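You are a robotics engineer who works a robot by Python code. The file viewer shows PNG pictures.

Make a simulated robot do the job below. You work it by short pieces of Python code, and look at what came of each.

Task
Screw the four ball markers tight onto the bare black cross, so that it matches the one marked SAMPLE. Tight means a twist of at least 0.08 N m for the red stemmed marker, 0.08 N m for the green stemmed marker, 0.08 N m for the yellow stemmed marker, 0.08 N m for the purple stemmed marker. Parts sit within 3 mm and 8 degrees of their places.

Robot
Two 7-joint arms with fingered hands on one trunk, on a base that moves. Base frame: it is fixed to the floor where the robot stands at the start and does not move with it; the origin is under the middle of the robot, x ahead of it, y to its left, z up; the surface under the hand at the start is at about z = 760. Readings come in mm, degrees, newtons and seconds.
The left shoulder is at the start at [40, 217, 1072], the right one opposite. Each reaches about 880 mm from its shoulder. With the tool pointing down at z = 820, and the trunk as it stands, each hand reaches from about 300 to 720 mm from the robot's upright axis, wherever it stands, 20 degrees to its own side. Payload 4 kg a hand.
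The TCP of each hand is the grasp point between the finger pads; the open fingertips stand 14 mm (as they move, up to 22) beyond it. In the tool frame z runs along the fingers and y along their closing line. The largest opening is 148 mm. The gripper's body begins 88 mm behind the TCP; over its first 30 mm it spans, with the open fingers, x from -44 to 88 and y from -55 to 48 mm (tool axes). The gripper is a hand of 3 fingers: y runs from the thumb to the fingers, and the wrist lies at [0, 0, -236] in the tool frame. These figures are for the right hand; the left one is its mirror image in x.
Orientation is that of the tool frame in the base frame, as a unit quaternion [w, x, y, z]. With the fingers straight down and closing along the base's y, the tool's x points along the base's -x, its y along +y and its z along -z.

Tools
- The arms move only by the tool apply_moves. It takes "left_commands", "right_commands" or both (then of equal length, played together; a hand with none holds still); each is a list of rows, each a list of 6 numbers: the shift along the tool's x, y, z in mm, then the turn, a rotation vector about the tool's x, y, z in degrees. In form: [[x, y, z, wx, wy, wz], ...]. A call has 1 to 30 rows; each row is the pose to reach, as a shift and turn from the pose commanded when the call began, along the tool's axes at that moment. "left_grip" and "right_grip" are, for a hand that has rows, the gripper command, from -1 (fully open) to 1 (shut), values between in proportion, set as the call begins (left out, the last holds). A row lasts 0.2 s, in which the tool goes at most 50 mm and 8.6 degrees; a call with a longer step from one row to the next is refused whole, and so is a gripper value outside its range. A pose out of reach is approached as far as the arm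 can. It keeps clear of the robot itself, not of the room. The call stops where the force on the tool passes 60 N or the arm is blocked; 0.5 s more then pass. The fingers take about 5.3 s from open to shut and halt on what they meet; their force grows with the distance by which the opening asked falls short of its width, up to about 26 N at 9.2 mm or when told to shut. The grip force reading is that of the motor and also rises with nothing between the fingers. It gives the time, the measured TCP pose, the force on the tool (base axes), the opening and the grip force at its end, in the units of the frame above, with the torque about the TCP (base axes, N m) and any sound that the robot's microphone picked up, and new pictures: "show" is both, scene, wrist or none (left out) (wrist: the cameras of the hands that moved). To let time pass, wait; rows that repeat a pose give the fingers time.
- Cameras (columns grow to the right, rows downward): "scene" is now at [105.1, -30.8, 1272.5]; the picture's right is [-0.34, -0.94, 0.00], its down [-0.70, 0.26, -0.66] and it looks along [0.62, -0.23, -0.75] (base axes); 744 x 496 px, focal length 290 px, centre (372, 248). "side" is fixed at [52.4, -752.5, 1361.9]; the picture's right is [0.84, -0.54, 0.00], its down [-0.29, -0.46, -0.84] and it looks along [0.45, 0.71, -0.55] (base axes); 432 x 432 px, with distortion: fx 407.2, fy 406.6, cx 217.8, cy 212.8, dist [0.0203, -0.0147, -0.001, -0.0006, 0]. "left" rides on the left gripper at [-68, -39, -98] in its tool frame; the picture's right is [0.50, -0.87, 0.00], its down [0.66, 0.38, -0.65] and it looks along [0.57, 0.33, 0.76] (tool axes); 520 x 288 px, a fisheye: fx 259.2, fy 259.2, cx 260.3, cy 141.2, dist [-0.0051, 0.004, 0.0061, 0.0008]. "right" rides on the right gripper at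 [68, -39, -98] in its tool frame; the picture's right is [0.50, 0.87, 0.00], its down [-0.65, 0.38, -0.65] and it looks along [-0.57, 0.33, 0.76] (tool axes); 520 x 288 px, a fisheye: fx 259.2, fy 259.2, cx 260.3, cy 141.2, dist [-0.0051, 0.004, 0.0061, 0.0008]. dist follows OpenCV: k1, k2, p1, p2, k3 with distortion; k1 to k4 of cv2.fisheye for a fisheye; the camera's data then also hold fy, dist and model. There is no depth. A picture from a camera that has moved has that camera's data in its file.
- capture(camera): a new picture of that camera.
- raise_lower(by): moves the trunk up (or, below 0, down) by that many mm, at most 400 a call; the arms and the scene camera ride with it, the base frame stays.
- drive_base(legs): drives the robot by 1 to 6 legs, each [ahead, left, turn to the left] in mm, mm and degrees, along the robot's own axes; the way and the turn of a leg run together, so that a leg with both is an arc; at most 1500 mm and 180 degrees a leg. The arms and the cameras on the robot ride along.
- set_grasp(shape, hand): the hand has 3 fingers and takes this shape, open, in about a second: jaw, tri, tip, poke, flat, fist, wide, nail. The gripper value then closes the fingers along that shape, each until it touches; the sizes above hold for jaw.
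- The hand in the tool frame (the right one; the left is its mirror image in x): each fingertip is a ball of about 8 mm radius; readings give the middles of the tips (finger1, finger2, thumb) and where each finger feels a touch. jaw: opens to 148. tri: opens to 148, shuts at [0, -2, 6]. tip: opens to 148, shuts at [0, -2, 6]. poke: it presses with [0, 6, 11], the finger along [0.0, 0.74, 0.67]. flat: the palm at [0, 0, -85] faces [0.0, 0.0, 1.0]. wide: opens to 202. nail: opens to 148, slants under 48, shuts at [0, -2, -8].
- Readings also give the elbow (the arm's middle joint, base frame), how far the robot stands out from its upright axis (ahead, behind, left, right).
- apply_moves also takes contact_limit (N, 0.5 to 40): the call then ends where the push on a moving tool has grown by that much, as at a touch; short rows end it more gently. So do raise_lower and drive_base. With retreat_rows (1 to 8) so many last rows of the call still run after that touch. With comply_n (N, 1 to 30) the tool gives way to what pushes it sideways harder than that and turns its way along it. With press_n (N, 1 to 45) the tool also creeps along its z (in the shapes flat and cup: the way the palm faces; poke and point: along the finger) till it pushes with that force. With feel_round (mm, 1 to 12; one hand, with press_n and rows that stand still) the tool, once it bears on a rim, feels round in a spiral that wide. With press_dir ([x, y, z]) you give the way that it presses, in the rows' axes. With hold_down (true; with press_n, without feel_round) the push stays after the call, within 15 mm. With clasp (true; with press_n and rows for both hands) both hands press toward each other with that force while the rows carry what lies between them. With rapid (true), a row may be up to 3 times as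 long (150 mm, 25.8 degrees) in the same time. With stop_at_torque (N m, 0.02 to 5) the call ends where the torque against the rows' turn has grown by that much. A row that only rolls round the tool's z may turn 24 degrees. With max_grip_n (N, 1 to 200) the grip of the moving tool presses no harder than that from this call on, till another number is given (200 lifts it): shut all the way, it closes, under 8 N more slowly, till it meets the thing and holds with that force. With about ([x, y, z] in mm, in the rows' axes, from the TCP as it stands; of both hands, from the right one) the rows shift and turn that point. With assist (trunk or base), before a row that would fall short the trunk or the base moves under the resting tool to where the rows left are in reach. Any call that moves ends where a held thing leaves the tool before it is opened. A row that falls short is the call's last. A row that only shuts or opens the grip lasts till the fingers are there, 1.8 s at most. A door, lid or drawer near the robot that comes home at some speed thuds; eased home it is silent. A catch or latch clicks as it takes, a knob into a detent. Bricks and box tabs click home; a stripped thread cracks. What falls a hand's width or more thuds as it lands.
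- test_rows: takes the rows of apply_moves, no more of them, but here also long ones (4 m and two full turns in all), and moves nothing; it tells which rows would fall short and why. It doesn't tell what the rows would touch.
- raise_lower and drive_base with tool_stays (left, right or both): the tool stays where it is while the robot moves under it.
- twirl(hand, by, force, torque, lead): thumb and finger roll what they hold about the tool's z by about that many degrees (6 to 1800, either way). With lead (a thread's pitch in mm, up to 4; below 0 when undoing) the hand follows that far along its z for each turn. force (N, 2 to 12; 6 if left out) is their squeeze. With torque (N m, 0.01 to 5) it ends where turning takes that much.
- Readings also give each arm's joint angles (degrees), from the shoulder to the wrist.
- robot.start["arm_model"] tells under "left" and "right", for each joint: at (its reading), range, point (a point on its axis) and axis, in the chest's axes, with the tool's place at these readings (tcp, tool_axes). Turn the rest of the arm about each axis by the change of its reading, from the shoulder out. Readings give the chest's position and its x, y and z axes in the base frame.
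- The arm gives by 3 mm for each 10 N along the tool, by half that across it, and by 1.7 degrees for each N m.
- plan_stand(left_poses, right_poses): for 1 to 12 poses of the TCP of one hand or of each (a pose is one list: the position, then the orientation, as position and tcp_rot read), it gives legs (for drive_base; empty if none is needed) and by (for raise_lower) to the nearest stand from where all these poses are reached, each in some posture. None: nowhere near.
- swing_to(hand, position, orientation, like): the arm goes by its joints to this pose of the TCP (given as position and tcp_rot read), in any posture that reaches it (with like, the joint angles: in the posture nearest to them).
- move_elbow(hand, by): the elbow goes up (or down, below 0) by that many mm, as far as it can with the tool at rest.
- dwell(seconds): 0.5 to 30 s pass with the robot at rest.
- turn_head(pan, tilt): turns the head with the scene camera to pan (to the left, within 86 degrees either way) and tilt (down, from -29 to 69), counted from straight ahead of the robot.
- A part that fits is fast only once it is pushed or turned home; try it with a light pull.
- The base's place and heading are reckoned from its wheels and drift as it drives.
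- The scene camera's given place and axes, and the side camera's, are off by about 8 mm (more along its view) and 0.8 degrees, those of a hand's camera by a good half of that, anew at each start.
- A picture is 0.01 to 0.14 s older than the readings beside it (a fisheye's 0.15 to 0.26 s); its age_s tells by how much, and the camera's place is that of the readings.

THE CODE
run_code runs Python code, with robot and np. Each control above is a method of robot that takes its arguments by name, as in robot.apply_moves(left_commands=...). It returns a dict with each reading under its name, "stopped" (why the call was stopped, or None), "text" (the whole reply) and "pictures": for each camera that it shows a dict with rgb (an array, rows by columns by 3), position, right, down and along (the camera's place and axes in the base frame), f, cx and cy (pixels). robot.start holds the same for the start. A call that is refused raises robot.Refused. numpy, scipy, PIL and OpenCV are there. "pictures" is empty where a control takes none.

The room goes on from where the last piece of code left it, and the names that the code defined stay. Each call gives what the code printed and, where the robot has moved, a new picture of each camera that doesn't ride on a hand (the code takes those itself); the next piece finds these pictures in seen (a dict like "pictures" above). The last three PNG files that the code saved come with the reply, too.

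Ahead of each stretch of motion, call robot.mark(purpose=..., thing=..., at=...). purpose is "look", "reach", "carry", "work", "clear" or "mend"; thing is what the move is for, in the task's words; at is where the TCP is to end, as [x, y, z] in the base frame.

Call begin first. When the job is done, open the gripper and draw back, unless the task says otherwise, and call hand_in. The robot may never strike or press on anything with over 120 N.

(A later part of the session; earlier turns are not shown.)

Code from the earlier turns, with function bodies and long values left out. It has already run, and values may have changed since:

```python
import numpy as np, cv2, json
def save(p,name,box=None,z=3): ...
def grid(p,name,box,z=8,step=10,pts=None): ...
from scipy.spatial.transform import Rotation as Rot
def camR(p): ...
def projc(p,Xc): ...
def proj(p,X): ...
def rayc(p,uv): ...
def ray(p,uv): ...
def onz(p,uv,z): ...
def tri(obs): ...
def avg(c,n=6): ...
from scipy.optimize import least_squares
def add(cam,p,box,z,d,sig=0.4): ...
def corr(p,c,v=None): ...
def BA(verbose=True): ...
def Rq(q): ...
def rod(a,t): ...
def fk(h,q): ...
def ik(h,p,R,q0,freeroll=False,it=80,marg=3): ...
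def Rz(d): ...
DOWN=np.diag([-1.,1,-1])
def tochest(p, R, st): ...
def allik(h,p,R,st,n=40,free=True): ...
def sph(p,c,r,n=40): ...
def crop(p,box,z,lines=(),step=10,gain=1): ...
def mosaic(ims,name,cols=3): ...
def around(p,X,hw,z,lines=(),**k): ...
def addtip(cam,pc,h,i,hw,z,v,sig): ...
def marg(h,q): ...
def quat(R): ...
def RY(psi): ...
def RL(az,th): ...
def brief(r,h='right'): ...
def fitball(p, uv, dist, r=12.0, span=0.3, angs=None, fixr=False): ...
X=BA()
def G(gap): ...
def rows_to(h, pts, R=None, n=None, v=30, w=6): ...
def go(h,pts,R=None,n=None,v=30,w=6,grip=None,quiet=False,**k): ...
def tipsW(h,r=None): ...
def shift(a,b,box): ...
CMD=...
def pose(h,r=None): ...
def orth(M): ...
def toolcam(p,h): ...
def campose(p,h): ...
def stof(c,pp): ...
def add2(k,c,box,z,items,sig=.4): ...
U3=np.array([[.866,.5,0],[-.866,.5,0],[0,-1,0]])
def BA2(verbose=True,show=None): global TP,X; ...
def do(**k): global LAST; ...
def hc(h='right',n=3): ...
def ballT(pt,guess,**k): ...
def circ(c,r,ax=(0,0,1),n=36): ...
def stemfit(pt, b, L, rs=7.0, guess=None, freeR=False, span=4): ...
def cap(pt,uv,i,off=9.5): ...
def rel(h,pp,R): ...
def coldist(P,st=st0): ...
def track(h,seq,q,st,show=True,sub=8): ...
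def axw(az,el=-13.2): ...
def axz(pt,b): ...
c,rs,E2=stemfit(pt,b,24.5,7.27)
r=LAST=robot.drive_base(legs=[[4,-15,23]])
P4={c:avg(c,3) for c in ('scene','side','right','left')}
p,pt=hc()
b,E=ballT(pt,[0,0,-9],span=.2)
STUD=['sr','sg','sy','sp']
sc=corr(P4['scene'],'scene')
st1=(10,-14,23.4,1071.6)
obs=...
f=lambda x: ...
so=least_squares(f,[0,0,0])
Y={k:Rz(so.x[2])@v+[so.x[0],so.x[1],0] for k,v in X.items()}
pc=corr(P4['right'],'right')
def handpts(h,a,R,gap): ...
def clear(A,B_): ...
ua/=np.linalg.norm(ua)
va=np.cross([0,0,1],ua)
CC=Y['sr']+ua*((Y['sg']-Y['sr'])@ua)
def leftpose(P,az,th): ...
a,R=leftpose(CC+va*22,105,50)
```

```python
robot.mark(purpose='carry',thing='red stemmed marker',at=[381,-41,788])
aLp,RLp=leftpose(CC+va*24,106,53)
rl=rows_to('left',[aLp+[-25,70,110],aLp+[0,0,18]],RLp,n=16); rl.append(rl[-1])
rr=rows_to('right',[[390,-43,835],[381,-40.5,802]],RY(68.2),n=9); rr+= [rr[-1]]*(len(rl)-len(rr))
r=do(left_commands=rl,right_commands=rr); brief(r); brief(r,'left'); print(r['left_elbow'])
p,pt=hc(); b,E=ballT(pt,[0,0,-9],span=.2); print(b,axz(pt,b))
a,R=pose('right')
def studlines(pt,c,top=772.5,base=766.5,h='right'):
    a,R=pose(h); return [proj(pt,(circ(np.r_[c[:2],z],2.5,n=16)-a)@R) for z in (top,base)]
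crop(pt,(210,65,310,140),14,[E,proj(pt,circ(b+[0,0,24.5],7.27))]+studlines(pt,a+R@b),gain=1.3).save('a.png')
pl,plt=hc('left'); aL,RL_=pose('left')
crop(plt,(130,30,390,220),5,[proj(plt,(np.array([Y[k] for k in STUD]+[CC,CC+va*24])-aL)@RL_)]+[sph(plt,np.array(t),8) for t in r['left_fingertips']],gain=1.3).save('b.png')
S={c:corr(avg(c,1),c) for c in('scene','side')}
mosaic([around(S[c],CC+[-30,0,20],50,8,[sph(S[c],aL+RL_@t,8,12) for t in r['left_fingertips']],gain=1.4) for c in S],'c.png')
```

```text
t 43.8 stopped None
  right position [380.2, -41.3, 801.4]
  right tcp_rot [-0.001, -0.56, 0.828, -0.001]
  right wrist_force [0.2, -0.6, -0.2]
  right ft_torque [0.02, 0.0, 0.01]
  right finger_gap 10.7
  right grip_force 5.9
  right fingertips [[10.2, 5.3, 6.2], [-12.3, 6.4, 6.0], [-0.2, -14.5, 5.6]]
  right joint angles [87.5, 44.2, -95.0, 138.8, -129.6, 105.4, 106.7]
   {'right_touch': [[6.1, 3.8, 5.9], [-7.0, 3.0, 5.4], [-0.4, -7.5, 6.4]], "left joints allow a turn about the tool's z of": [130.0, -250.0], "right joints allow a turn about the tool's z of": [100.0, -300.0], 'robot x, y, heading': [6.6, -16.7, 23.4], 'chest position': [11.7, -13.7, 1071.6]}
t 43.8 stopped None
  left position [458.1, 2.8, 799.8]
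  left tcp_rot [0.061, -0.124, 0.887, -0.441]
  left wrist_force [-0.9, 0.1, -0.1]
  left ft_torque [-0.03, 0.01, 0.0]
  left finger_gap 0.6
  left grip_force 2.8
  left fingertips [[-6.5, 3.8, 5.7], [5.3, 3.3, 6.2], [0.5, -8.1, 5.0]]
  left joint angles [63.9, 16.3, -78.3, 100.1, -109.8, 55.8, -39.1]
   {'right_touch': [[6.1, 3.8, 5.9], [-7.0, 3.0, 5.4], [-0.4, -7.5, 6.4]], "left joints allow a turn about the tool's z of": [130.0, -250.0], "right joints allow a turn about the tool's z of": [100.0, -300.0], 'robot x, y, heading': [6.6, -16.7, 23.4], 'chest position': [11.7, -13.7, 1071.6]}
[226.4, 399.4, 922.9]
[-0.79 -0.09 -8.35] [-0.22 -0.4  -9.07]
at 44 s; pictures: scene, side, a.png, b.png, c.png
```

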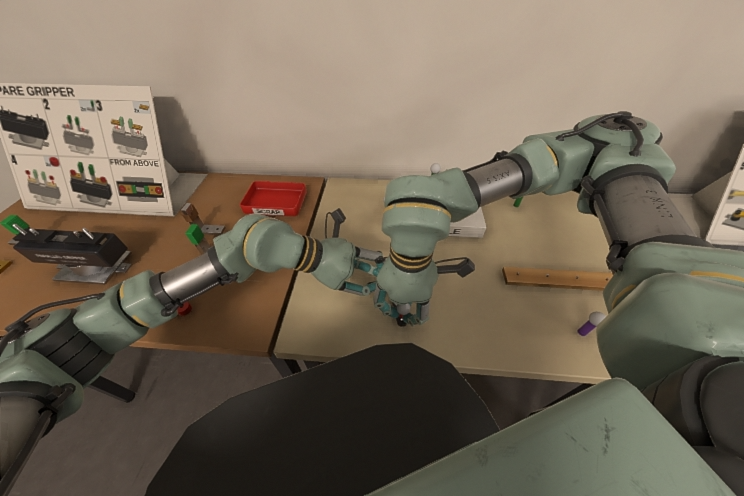

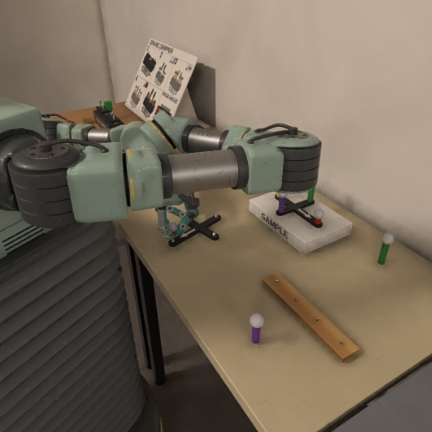

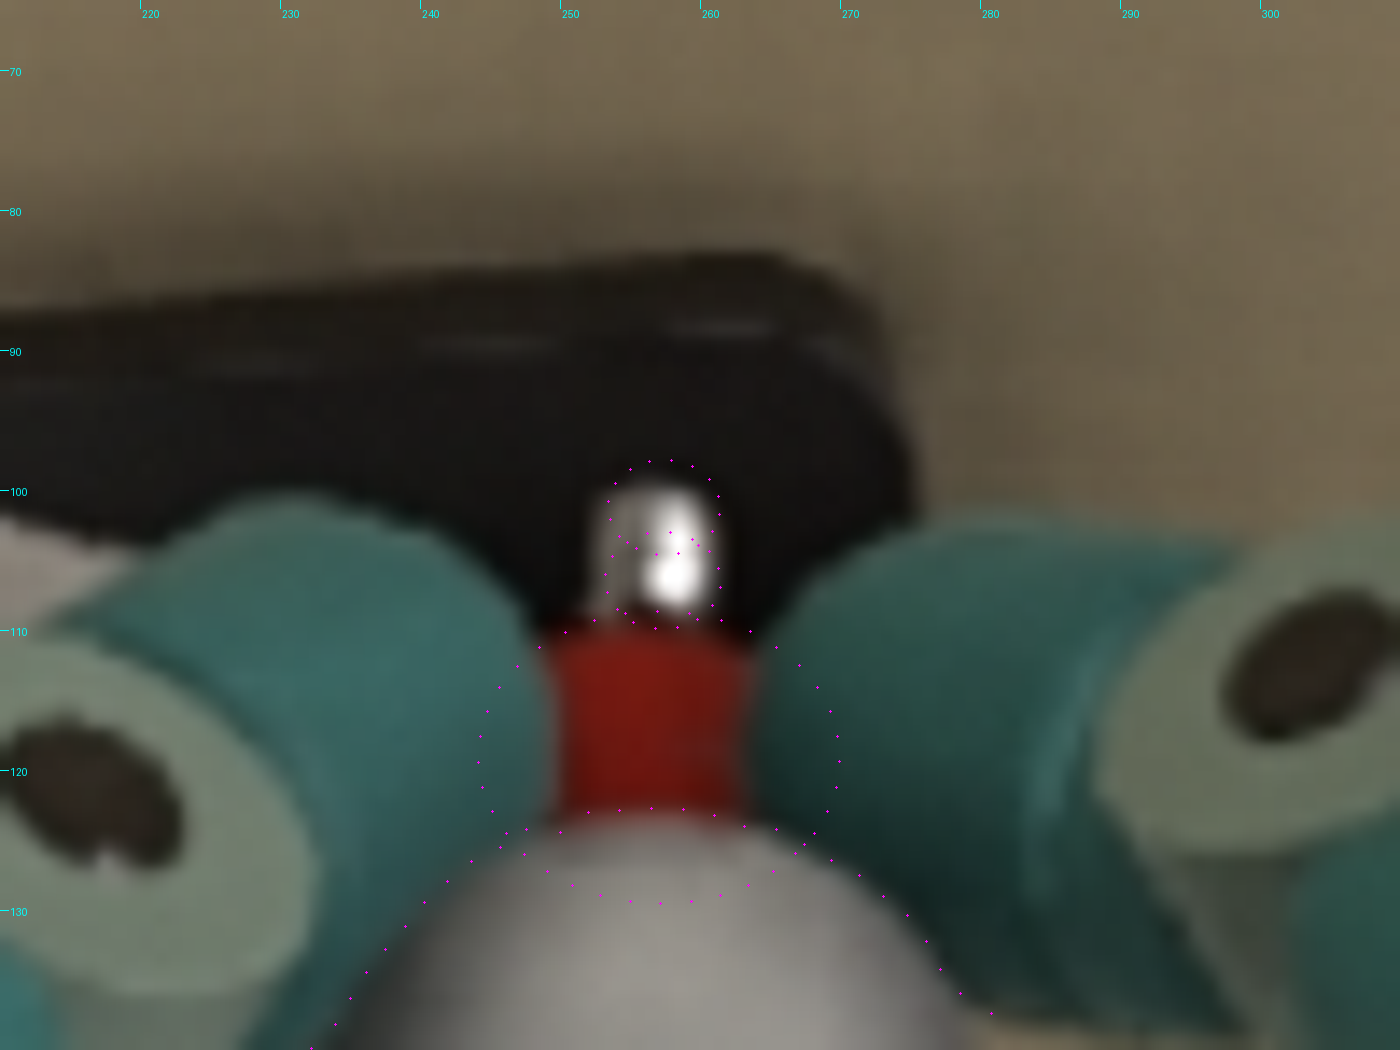

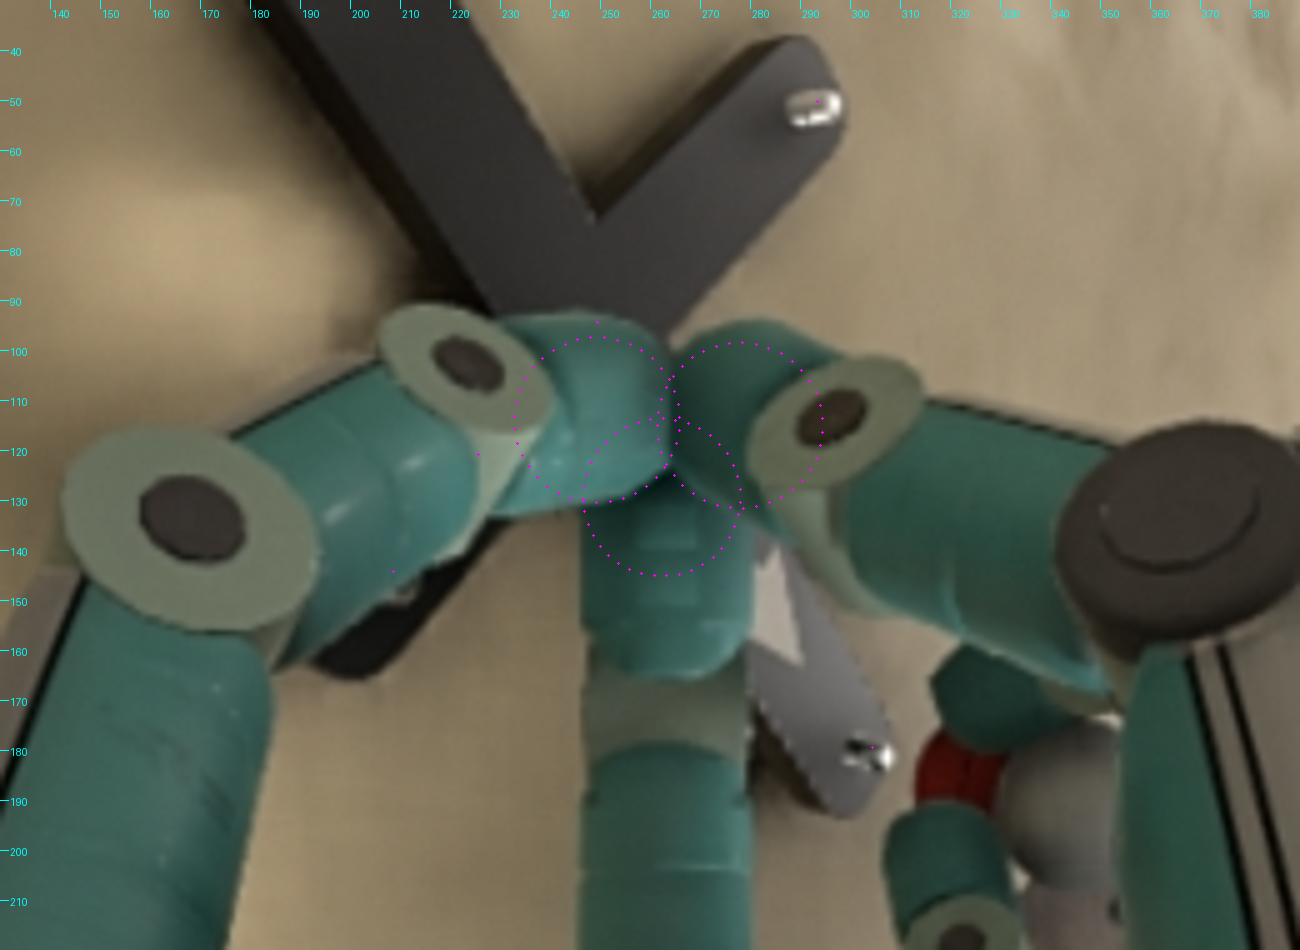

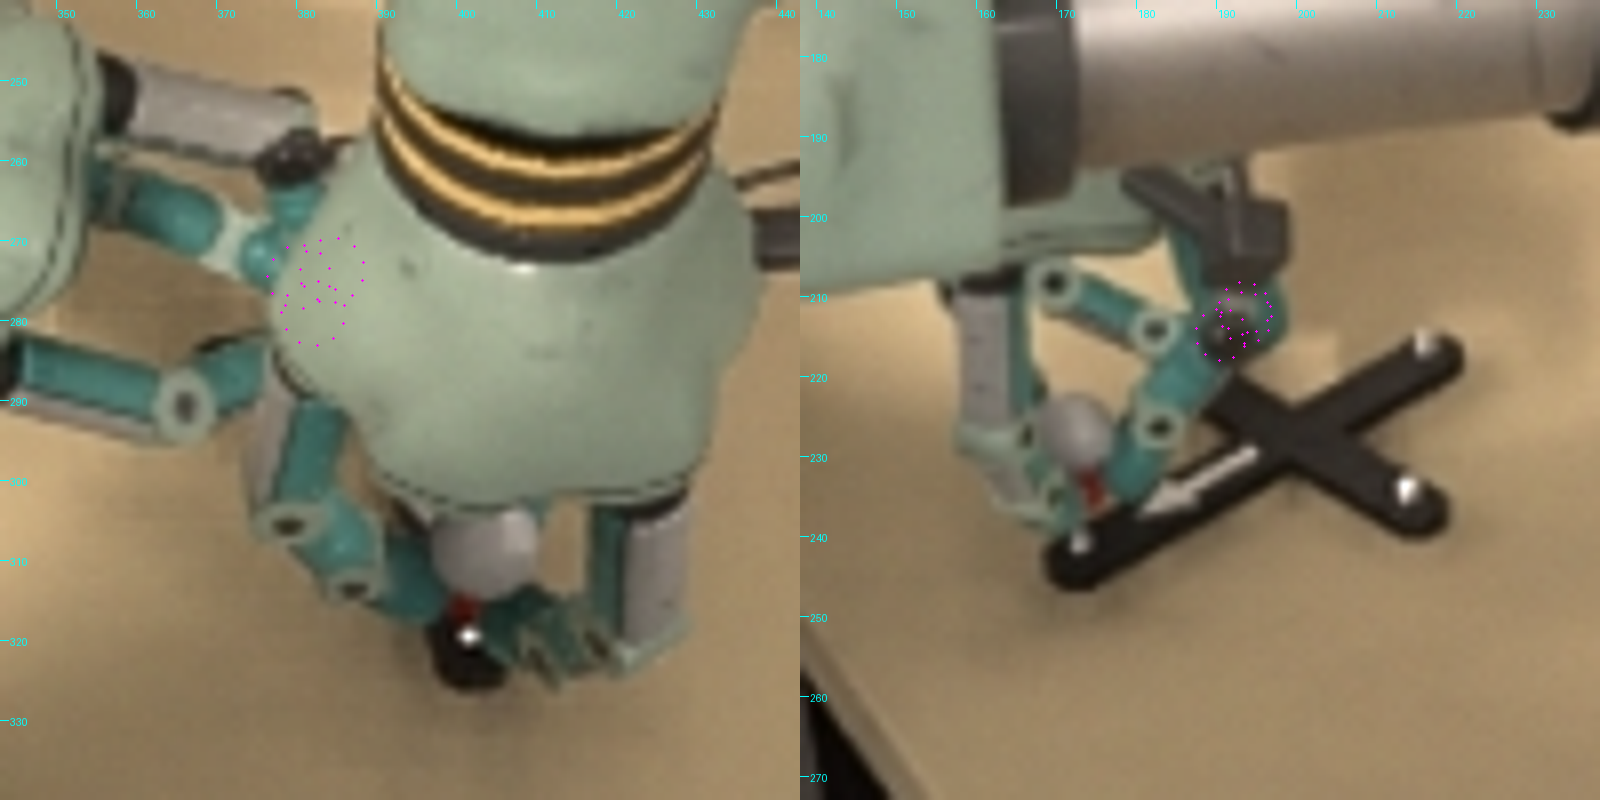

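```python
robot.mark(purpose='work',thing='bare black cross',at=[float(v) for v in aLp.round(0)])
aL,RL_=pose('left'); dnL=[float(v) for v in RL_.T@[0,0,-1]]
r=go('left',[aL+[0,0,-16]],n=4,contact_limit=4,quiet=True)
r=do(left_commands=[[0]*6]*6,press_n=10,press_dir=dnL,hold_down=True); brief(r,'left')
pl,plt=hc('left'); aL,RL_=pose('left')
crop(plt,(0,0,520,288),3,[proj(plt,(np.array([Y[k] for k in STUD]+[CC])-aL)@RL_)],gain=1.3,step=20).save('b.png')
p,pt=hc(); b,E=ballT(pt,[0,0,-9],span=.2); print(b,axz(pt,b))
a,R=pose('right'); b=axz(pt,b)
crop(pt,(210,65,310,140),14,[E,proj(pt,circ(b+[0,0,24.5],7.27))]+studlines(pt,a+R@b),gain=1.8).save('a.png')
```

```text
t 46.8 stopped None
  left position [457.6, 2.5, 779.4]
  left tcp_rot [0.063, -0.122, 0.886, -0.444]
  left wrist_force [-1.1, 0.8, 10.2]
  left ft_torque [-0.06, 0.04, -0.02]
  left finger_gap 0.6
  left grip_force 2.2
  left fingertips [[-5.6, 0.4, 5.9], [7.3, -0.2, 5.2], [0.7, -9.5, 5.3]]
  left joint angles [61.8, 16.3, -79.0, 98.5, -109.6, 54.1, -41.5]
   {'left_mean force': [-0.64, 0.86, 7.53], 'left_still pressing with': 10, 'left_touch': [[-5.4, 0.6, 8.5], [6.7, 2.4, 8.3], None], 'right_mean force': [-0.06, -0.14, -0.14], 'right_touch': [[6.2, 3.4, 6.6], [-7.2, 3.6, 5.3], [0.2, -7.8, 5.3]], "left joints allow a turn about the tool's z of": [130.0, -250.0], 'robot x, y, heading': [6.6, -16.7, 23.4], 'chest position': [11.0, -13.4, 1071.6]}
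[-0.64  0.04 -8.26] [-0.13 -0.24 -8.9 ]
at 47 s; pictures: scene, side, b.png, a.png
```

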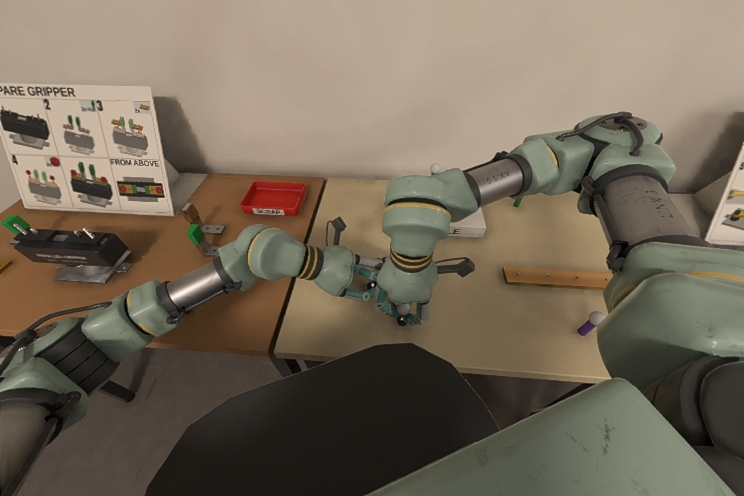

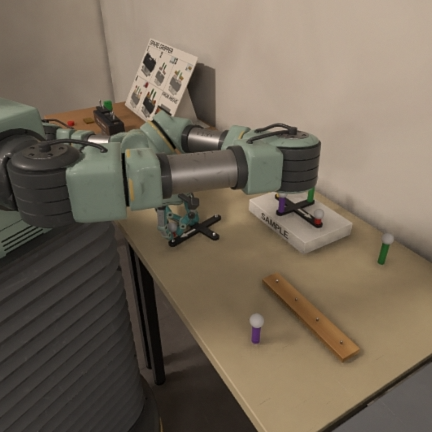

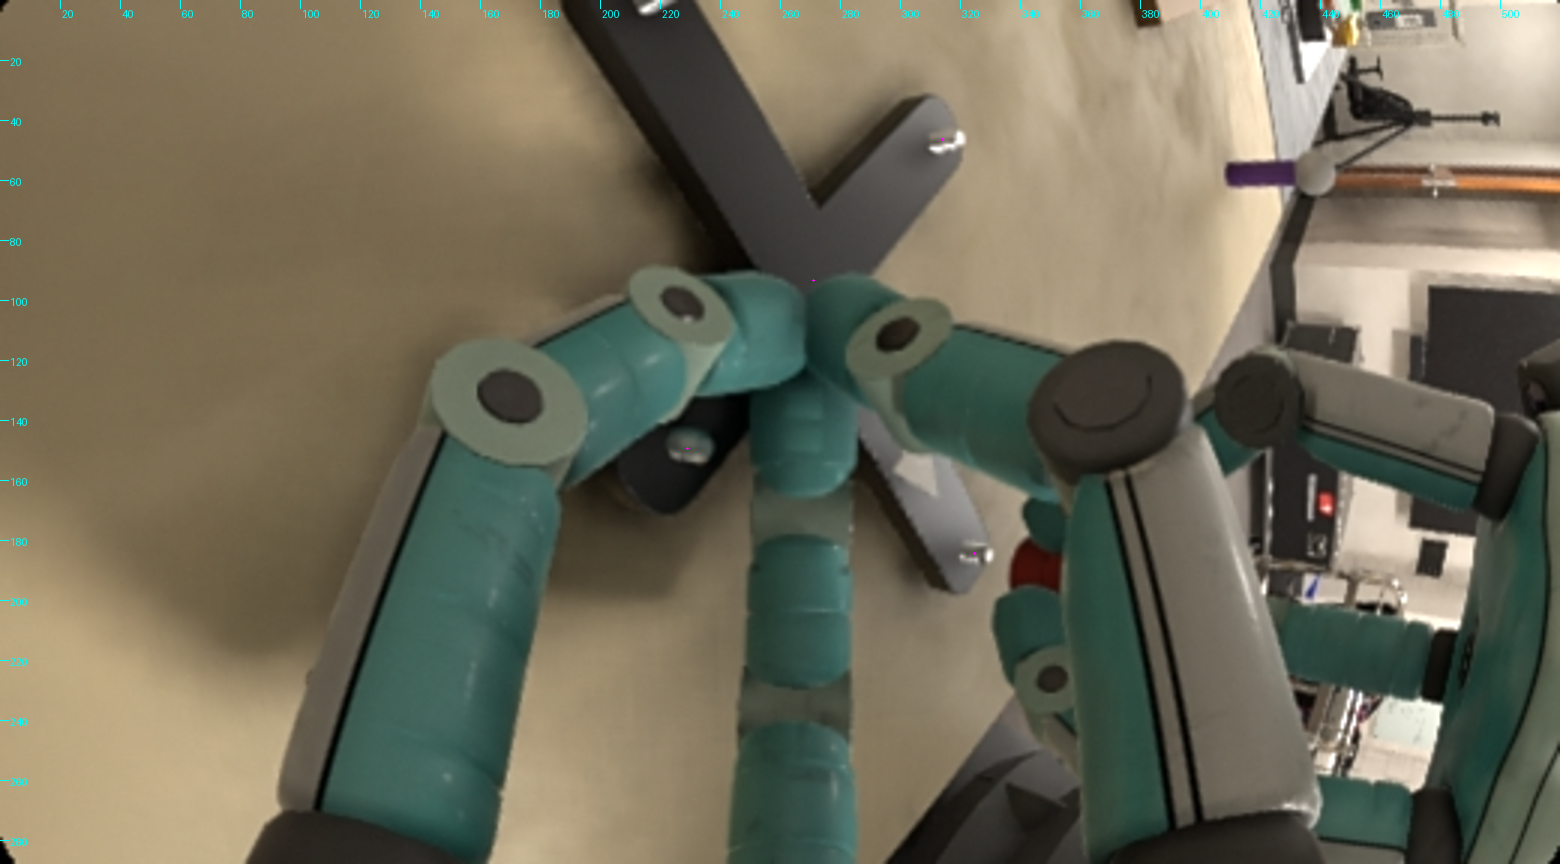

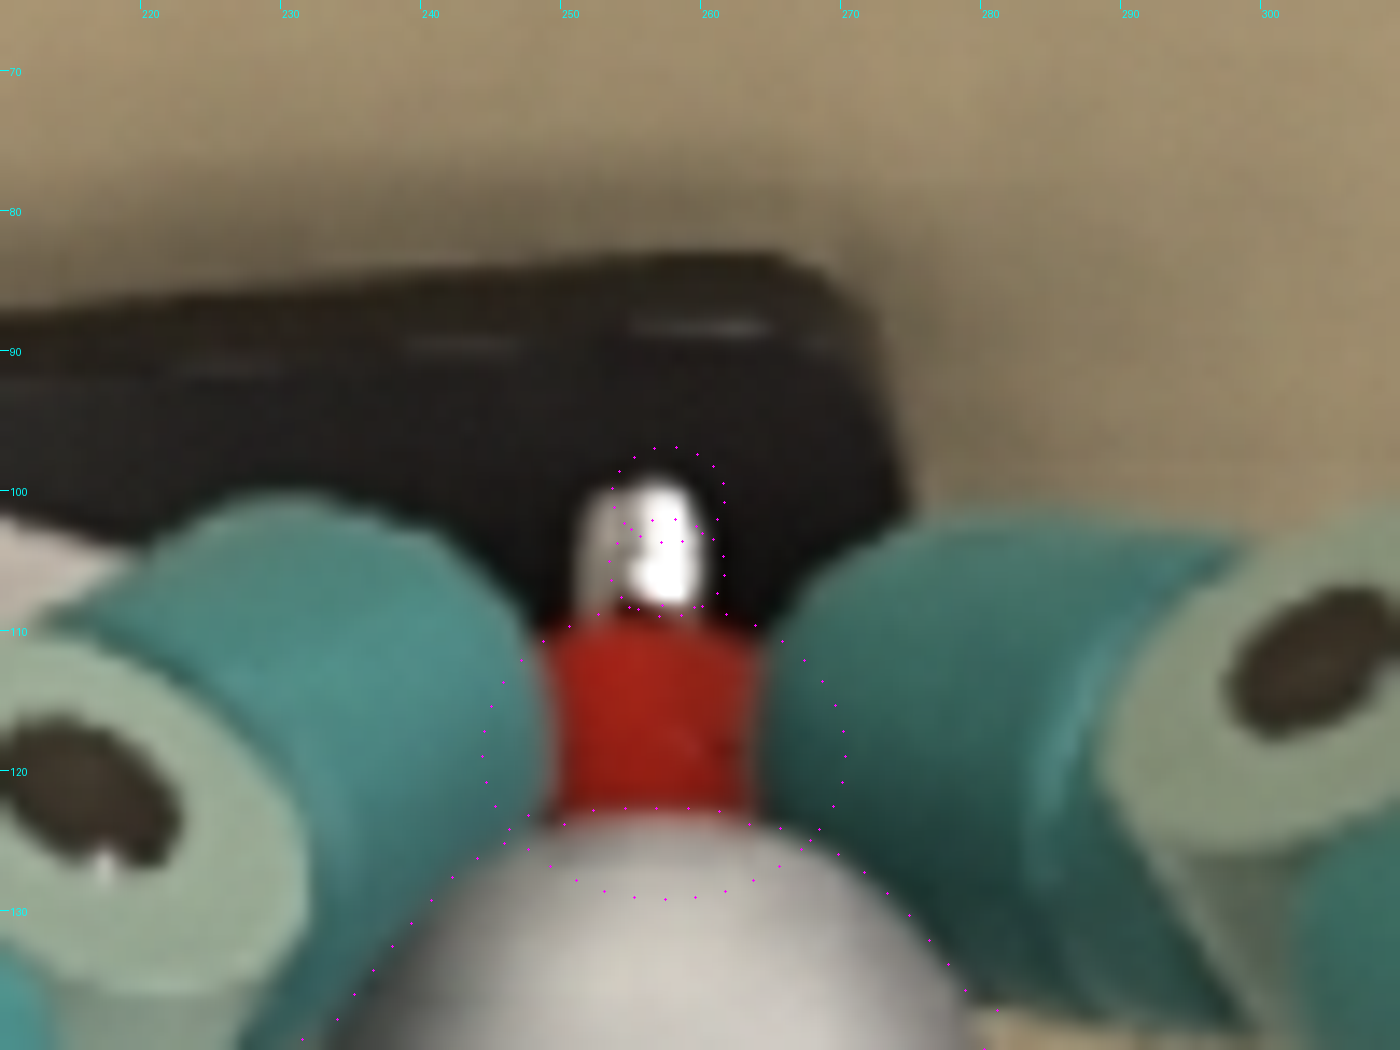

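```python
def leftview(k,name,L,hw=45,z=9):
    pl=avg('left'); plc=corr(pl,'left'); c=Y['s'+k]
    return around(plc,c+[0,0,8],hw,z,[proj(plc,circ(np.r_[c[:2],766.5],7.2,n=16))],gain=1.4),pl
r=do(right_commands=[[-.9,-.2,3,0,0,0],[-.9,-.2,7,0,0,0]]+[[-.9,-.2,z,0,0,0] for z in np.arange(10,19.1,1.5)],contact_limit=2.5); brief(r)
p,pt=hc(); b,E=ballT(pt,[0,0,-9],span=.2); print(b,axz(pt,b),campose(p,'right')[0])
a,R=pose('right'); b=axz(pt,b)
crop(pt,(190,65,330,180),9,[E,proj(pt,circ(b+[0,0,24.5],7.27))],gain=1.8).save('a.png')
im,pl=leftview('r','',25); im.save('b.png')
```

```text
t 48.7 stopped stopped in row 7 (right hand): the force on the tool changed by as much as was asked; the commanded pose now lies on the row's line, as far along as the tool got
  right position [381.7, -39.8, 790.0]
  right tcp_rot [-0.001, -0.56, 0.828, -0.001]
  right wrist_force [-0.6, 0.2, -0.2]
  right ft_torque [0.03, 0.04, 0.0]
  right finger_gap 11.2
  right grip_force 6.3
  right fingertips [[10.8, 6.2, 5.9], [-10.8, 6.4, 6.6], [-0.2, -14.5, 5.6]]
  right joint angles [86.2, 44.1, -95.9, 138.0, -131.2, 104.6, 106.5]
   {'left_still pressing with': 10, 'left_touch': [[-6.4, 2.6, 7.4], [6.4, 2.2, 8.2], None], 'right_touch': [[5.7, 3.1, 6.0], [-6.9, 3.3, 5.4], [0.3, -8.5, 5.1]], "right joints allow a turn about the tool's z of": [100.0, -300.0], 'robot x, y, heading': [6.6, -16.7, 23.4], 'chest position': [11.2, -13.7, 1071.5], 'stopped in row 7 (right hand)': "the force on the tool changed by as much as was asked; the commanded pose now lies on the row's line, as far along as the tool got"}
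[-0.46 -0.25 -9.  ] [-0.21 -0.38 -9.31] [381.13 -40.41 790.65]
at 49 s; pictures: scene, side, a.png, b.png
```

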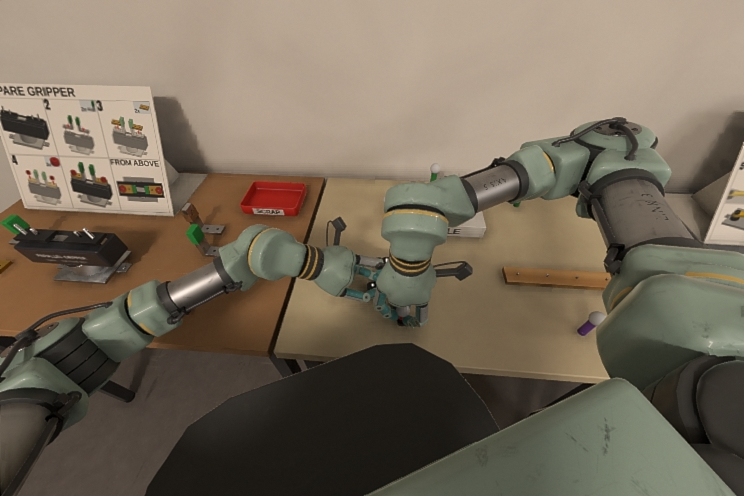

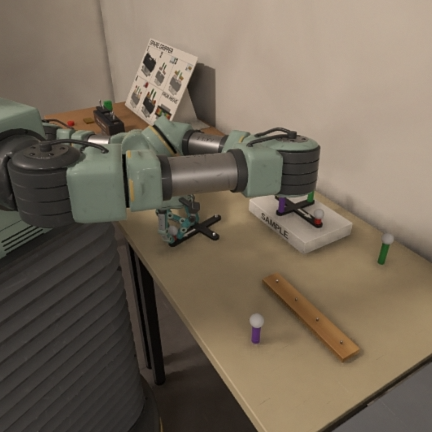

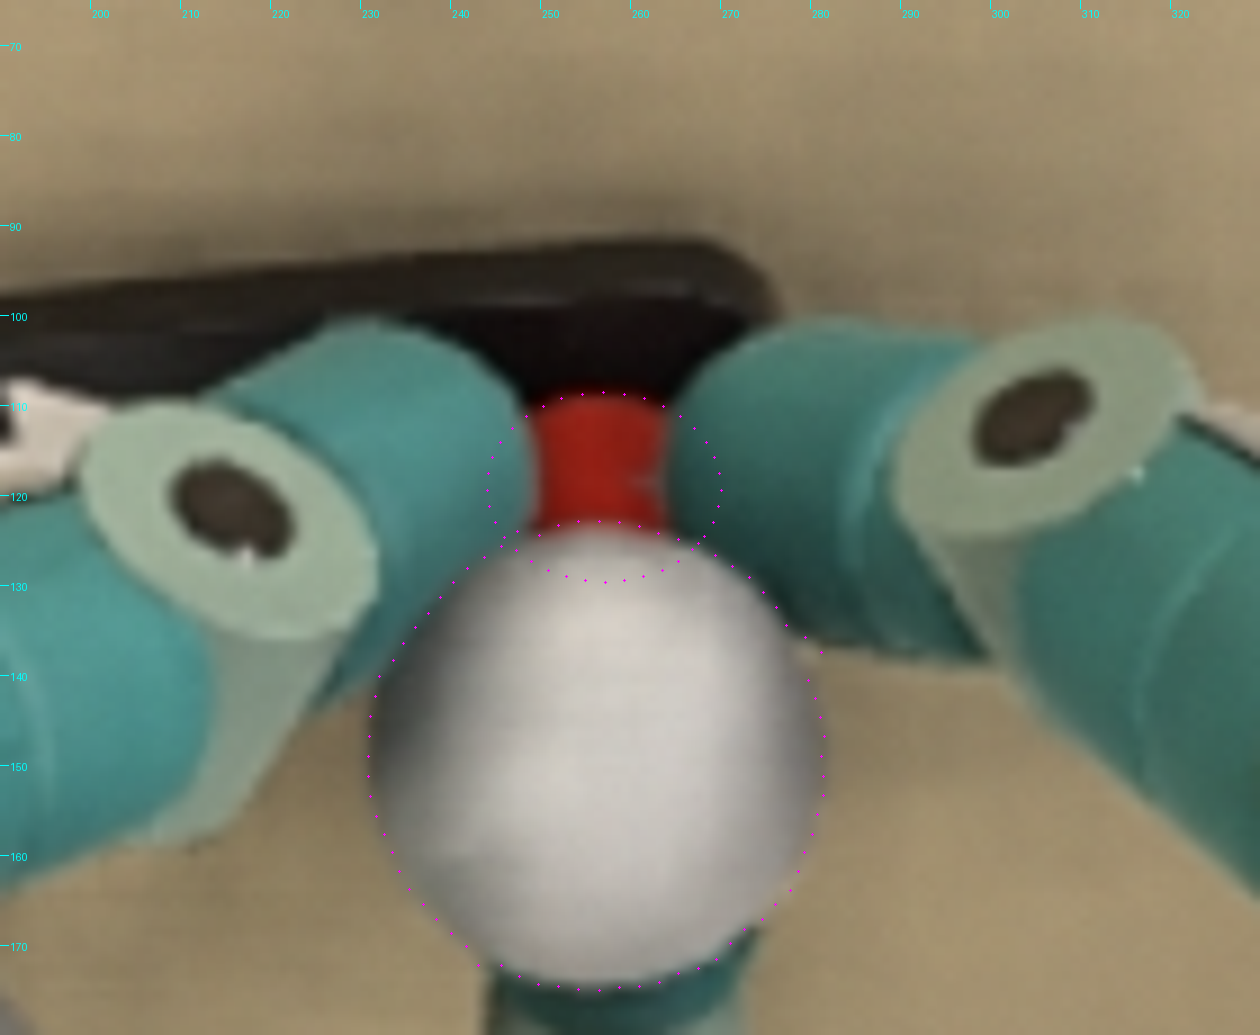

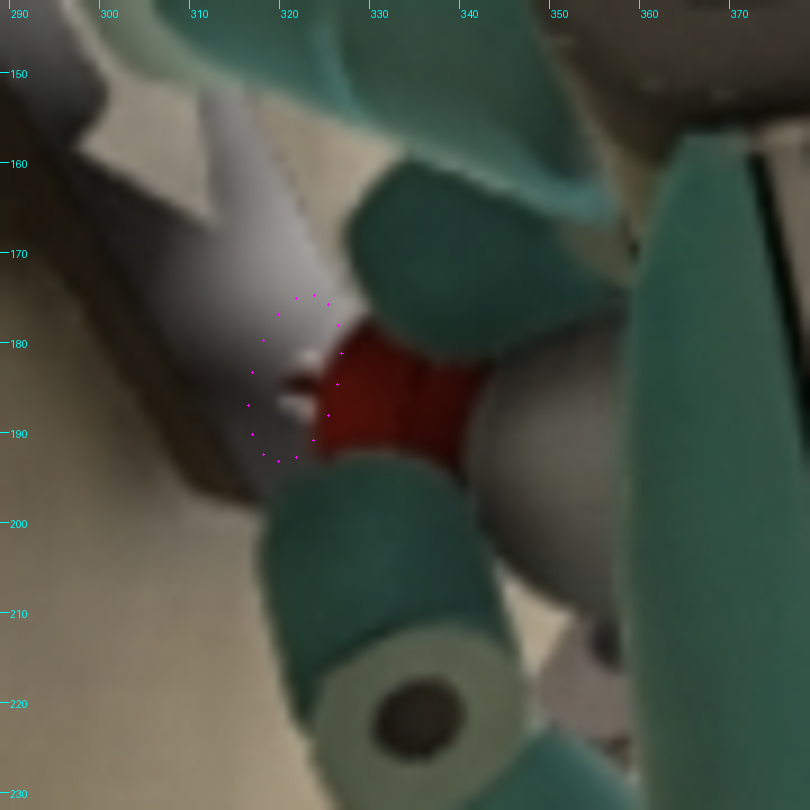

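```python
robot.mark(purpose='work',thing='red stemmed marker',at=[381,-40,786])
def status(k,g=(0,0,-9),L=24.5,box=(190,65,330,180)):
    p,pt=hc(); b,E=ballT(pt,g,span=.2); a=campose(p,'right')[0]; print('ball',b,axz(pt,b),'tcp',a,'ball z',round(a[2]-axz(pt,b)[2],2))
    im,pl=leftview(k,'',L,40,8)
    return [crop(pt,box,5.5,[E,proj(pt,circ(axz(pt,b)+[0,0,L],7.27))],gain=1.8),im]
r=do(right_commands=[[0]*6]*3,press_n=3.5); brief(r); i1=status('r')
r=do(right_commands=[[0,0,0,0,0,w] for w in range(15,91,15)],press_n=3.5,stop_at_torque=.1); brief(r); i2=status('r')
mosaic(i1+i2,'a.png',2)
```

```text
t 49.7 stopped None
  right position [381.2, -39.8, 786.7]
  right tcp_rot [-0.001, -0.56, 0.828, -0.001]
  right wrist_force [-1.2, 0.1, -0.1]
  right ft_torque [0.03, 0.0, 0.01]
  right finger_gap 10.6
  right grip_force 4.6
  right fingertips [[12.7, 6.1, 6.9], [-10.8, 6.4, 6.6], [-0.2, -14.5, 5.6]]
  right joint angles [85.7, 44.1, -96.2, 138.0, -131.7, 104.4, 106.7]
   {'left_mean force': [-0.51, 0.56, 9.84], 'left_still pressing with': 10, 'left_touch': [[-5.3, 3.4, 7.3], [5.7, 2.9, 8.1], None], 'right_mean force': [-0.09, -0.39, 0.04], 'right_touch': [[6.9, 3.0, 7.1], [-5.5, 3.9, 5.5], [-0.8, -8.3, 5.2]], "right joints allow a turn about the tool's z of": [100.0, -300.0], 'robot x, y, heading': [6.6, -16.7, 23.4], 'chest position': [11.2, -13.6, 1071.5]}
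ball [ 0.02 -0.22 -8.77] [-0.09 -0.16 -8.64] tcp [380.68 -39.58 786.3 ] ball z 794.94
t 51.5 stopped None
  right position [381.7, -40.0, 784.3]
  right tcp_rot [0.0, 0.192, 0.981, 0.0]
  right wrist_force [-0.5, 0.0, 3.1]
  right ft_torque [-0.03, -0.01, 0.06]
  right finger_gap 11.8
  right grip_force 7.1
  right fingertips [[11.2, 6.5, 6.1], [-11.8, 6.1, 5.0], [-0.6, -13.9, 5.0]]
  right joint angles [62.1, 41.8, -67.3, 137.8, -153.2, 136.4, 174.2]
   {'left_still pressing with': 10, 'left_touch': [[-6.0, 3.4, 8.3], [5.8, 2.5, 8.4], None], 'right_touch': [[6.2, 3.4, 5.1], [-6.6, 4.0, 4.2], [0.5, -8.3, 4.8]], "right joints allow a turn about the tool's z of": [10.0, -360.0], 'robot x, y, heading': [6.6, -16.7, 23.4], 'chest position': [11.0, -13.6, 1071.6]}
ball [-0.52 -0.39 -9.74] [ -0.28  -0.52 -10.04] tcp [381.19 -40.16 784.23] ball z 794.26
at 51 s; pictures: scene, side, a.png
```

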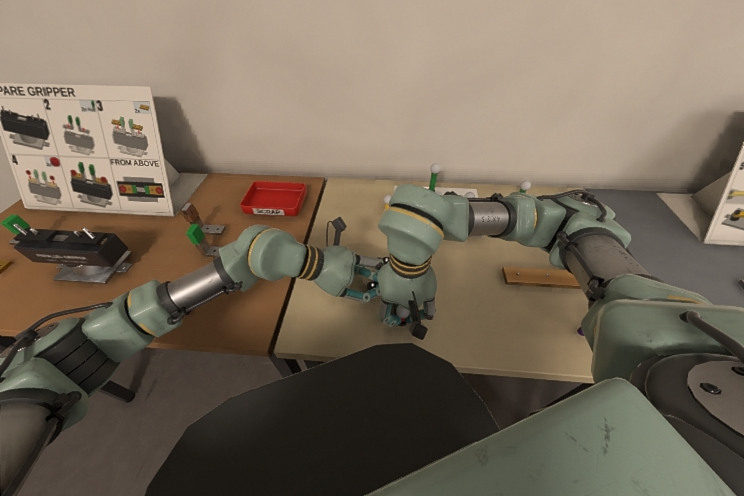

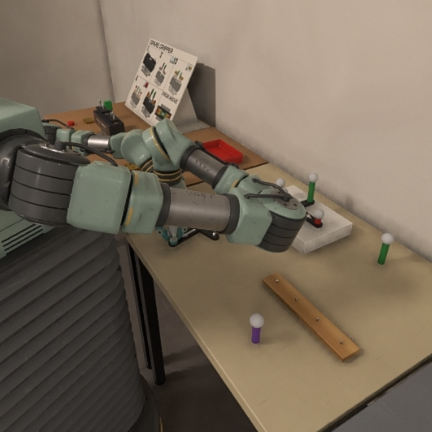

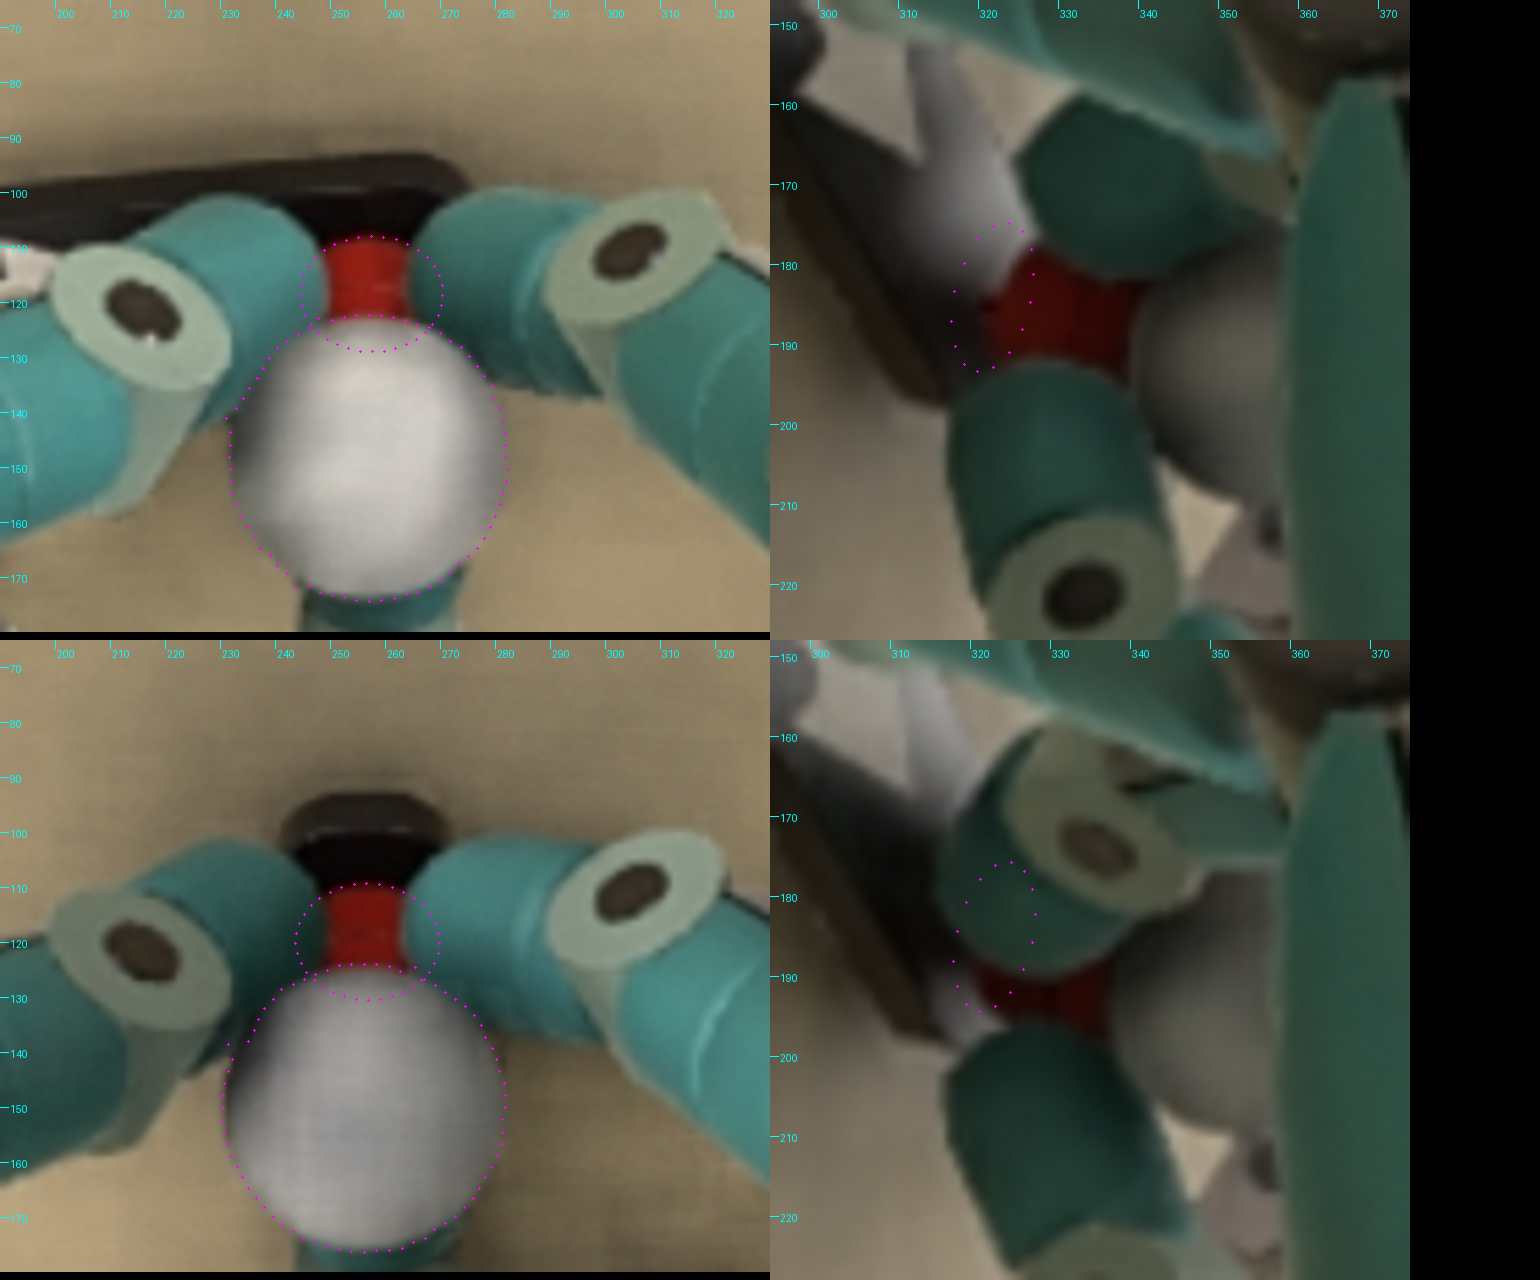

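```python
r=LAST=robot.twirl(hand='right',by=360,force=6,torque=0.12,lead=0.5); brief(r); print(r['text'][-600:]); print(r['right_elbow'])
CMD['right']=list(pose('right',r))
mosaic(status('r'),'a.png',2)
```

```text
t 80.6 stopped None
  right position [381.2, -39.9, 781.8]
  right tcp_rot [0.007, 0.981, -0.192, 0.002]
  right wrist_force [-0.3, -0.3, -0.5]
  right ft_torque [0.02, 0.0, 0.0]
  right finger_gap 17.4
  right grip_force 0.1
  right fingertips [[13.8, 8.4, 6.1], [-13.0, 8.0, 6.5], [0.1, -16.9, 5.5]]
  right joint angles [86.9, 43.5, -98.4, 137.6, -131.5, 103.1, 18.0]
   {'left_mean force': [-0.02, 0.64, 9.59], 'left_still pressing with': 10, 'right_mean force': [-0.33, 0.19, 0.05], 'robot x, y, heading': [6.6, -16.7, 23.4], 'chest position': [11.3, -13.5, 1071.5], 'fingers rolled': 360.0, 'strokes': 4}
, 0.05]
right_ft_torque: [0.02, 0.0, 0.0]
right_finger_gap: 17.4
right_grip_force: 0.1
right_shape: tip
right_fingertips: [[13.8, 8.4, 6.1], [-13.0, 8.0, 6.5], [0.1, -16.9, 5.5]]
right_joint angles: [86.9, 43.5, -98.4, 137.6, -131.5, 103.1, 18.0]
right_elbow: [481.5, -295.5, 1052.7]
trunk travel left (down, up): [-242.0, 264.0]
robot x, y, heading: [6.6, -16.7, 23.4]
stands out: [524.0, 276.0, 352.0, 514.0]
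chest position: [11.3, -13.5, 1071.5]
chest axes: [[0.9182, 0.3962, -0.0036], [-0.3962, 0.9182, 0.0005], [0.0035, 0.001, 1.0]]
head pan, tilt: [-20.1, 48.2]
fingers rolled: 360.0
strokes: 4
[481.5, -295.5, 1052.7]
ball [ -1.18   0.81 -11.3 ] [  0.07   0.12 -12.8 ] tcp [382.44 -39.85 783.29] ball z 796.08
at 81 s; pictures: scene, side, a.png
```

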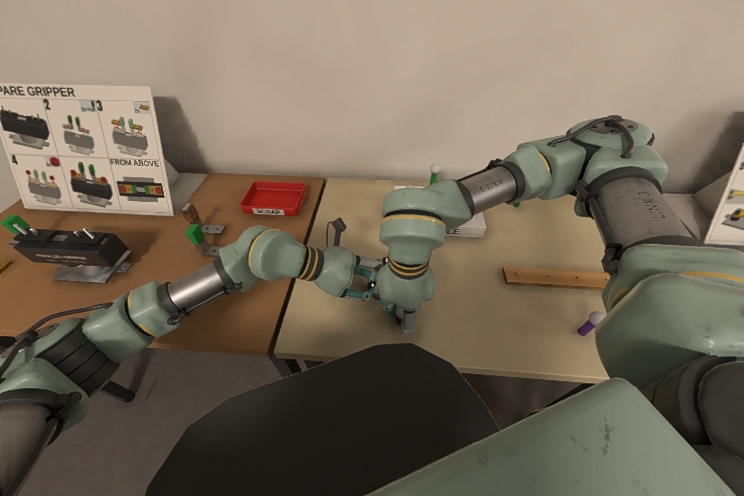

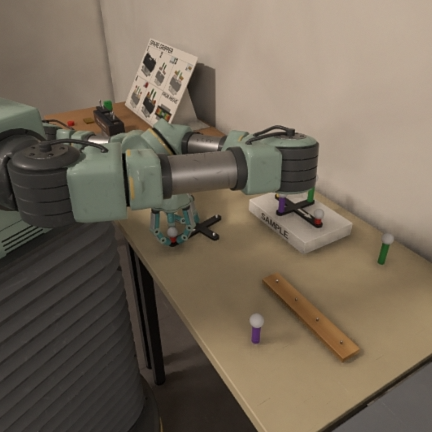

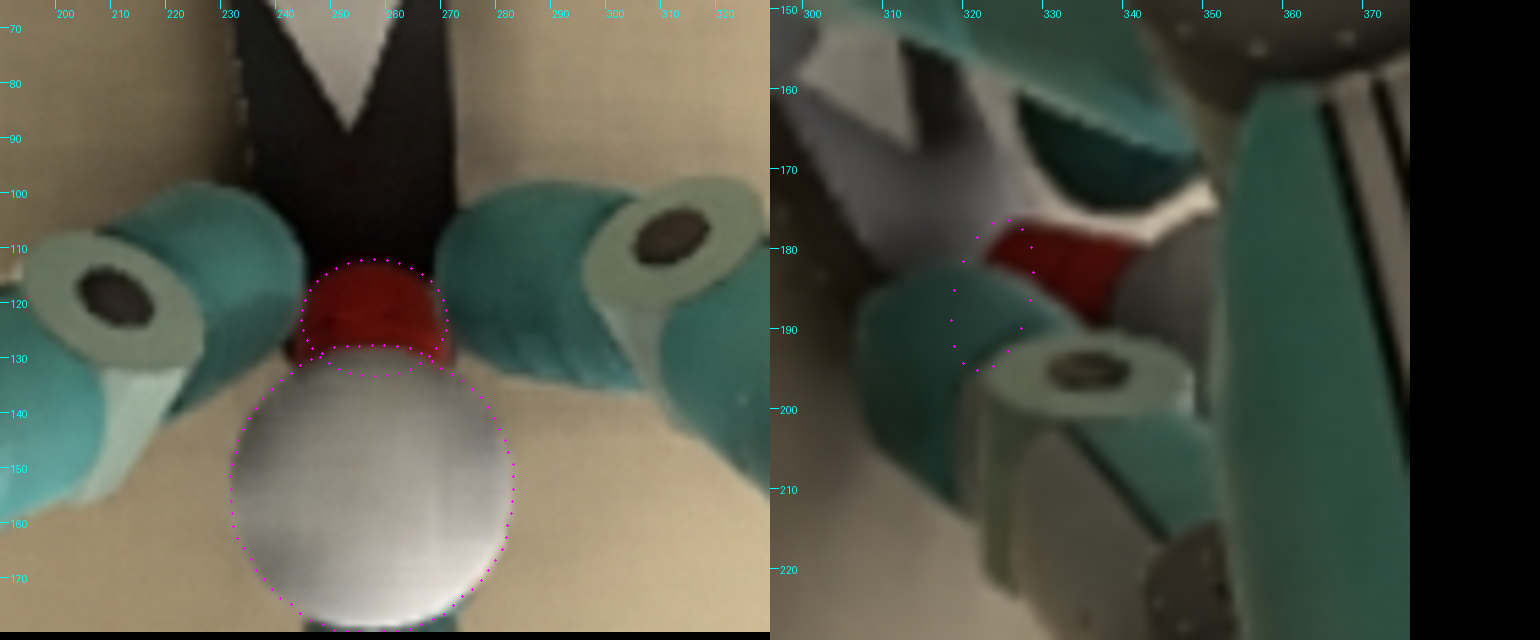

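```python
def yaw(h='right'):
    M=CMD[h][1]@DOWN.T; return np.degrees(np.arctan2(M[1,0],M[0,0]))%360
def line(r):
    print('t',r['time_s'],'pos',r['right_position'],'yaw',round(np.degrees(np.arctan2(*(Rq(r['right_tcp_rot'])@DOWN.T)[[1,0],0]))%360,1),'q7',r['right_joint angles'][6],'F',r.get('right_mean force',r['right_wrist_force']),'T',r['right_ft_torque'],'gap',r['right_finger_gap'],'grip',r['right_grip_force'],'LT',r['left_ft_torque'][2],r.get('heard'),'|',r['stopped'])
Lh=handpts('left',*pose('left',LAST),0)
print([(ps,round(clear(Lh,handpts('right',np.array([381,-40,784.]),RY(ps),22)))) for ps in range(30,300,15)])
r=do(right_commands=[[0,0,-1.2,0,0,0]],right_grip=1,max_grip_n=5); line(r)
r=do(right_commands=[[0,0,w/360,0,0,w] for w in range(20,121,20)],stop_at_torque=.09); line(r)
i1=status('r')
r=do(right_commands=[[0,0,-z,0,0,0] for z in (.7,1.4,2,2,2)]); line(r)
i2=status('r'); mosaic(i1+i2,'a.png',2)
```

```text
[(30, 18), (45, 20), (60, 25), (75, 33), (90, 25), (105, 17), (120, 14), (135, 18), (150, 18), (165, 20), (180, 21), (195, 11), (210, 7), (225, 7), (240, 14), (255, 18), (270, 18), (285, 20)]
t 81.4 pos [382.4, -40.9, 782.9] yaw 157.9 q7 18.0 F [1.0, 0.8, 0.0] T [-0.02, 0.03, 0.01] gap 11.0 grip 5.0 LT 0.01 None | None
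t 83.2 pos [382.1, -40.6, 783.1] yaw 37.9 q7 122.1 F [-0.4, -1.0, 0.0] T [0.01, 0.03, 0.03] gap 11.1 grip 4.8 LT -0.01 None | None
ball [ -0.03   0.08 -10.56] [  0.03   0.05 -10.62] tcp [382.26 -41.07 783.67] ball z 794.3
t 84.3 pos [381.3, -41.2, 785.1] yaw 37.8 q7 122.0 F [-1.72, -0.3, -0.76] T [-0.03, -0.01, 0.02] gap 10.7 grip 4.7 LT -0.03 None | None
ball [ -0.36   0.36 -10.11] [  0.07   0.13 -10.64] tcp [382.71 -42.09 786.25] ball z 796.9
at 84 s; pictures: scene, side, a.png
```

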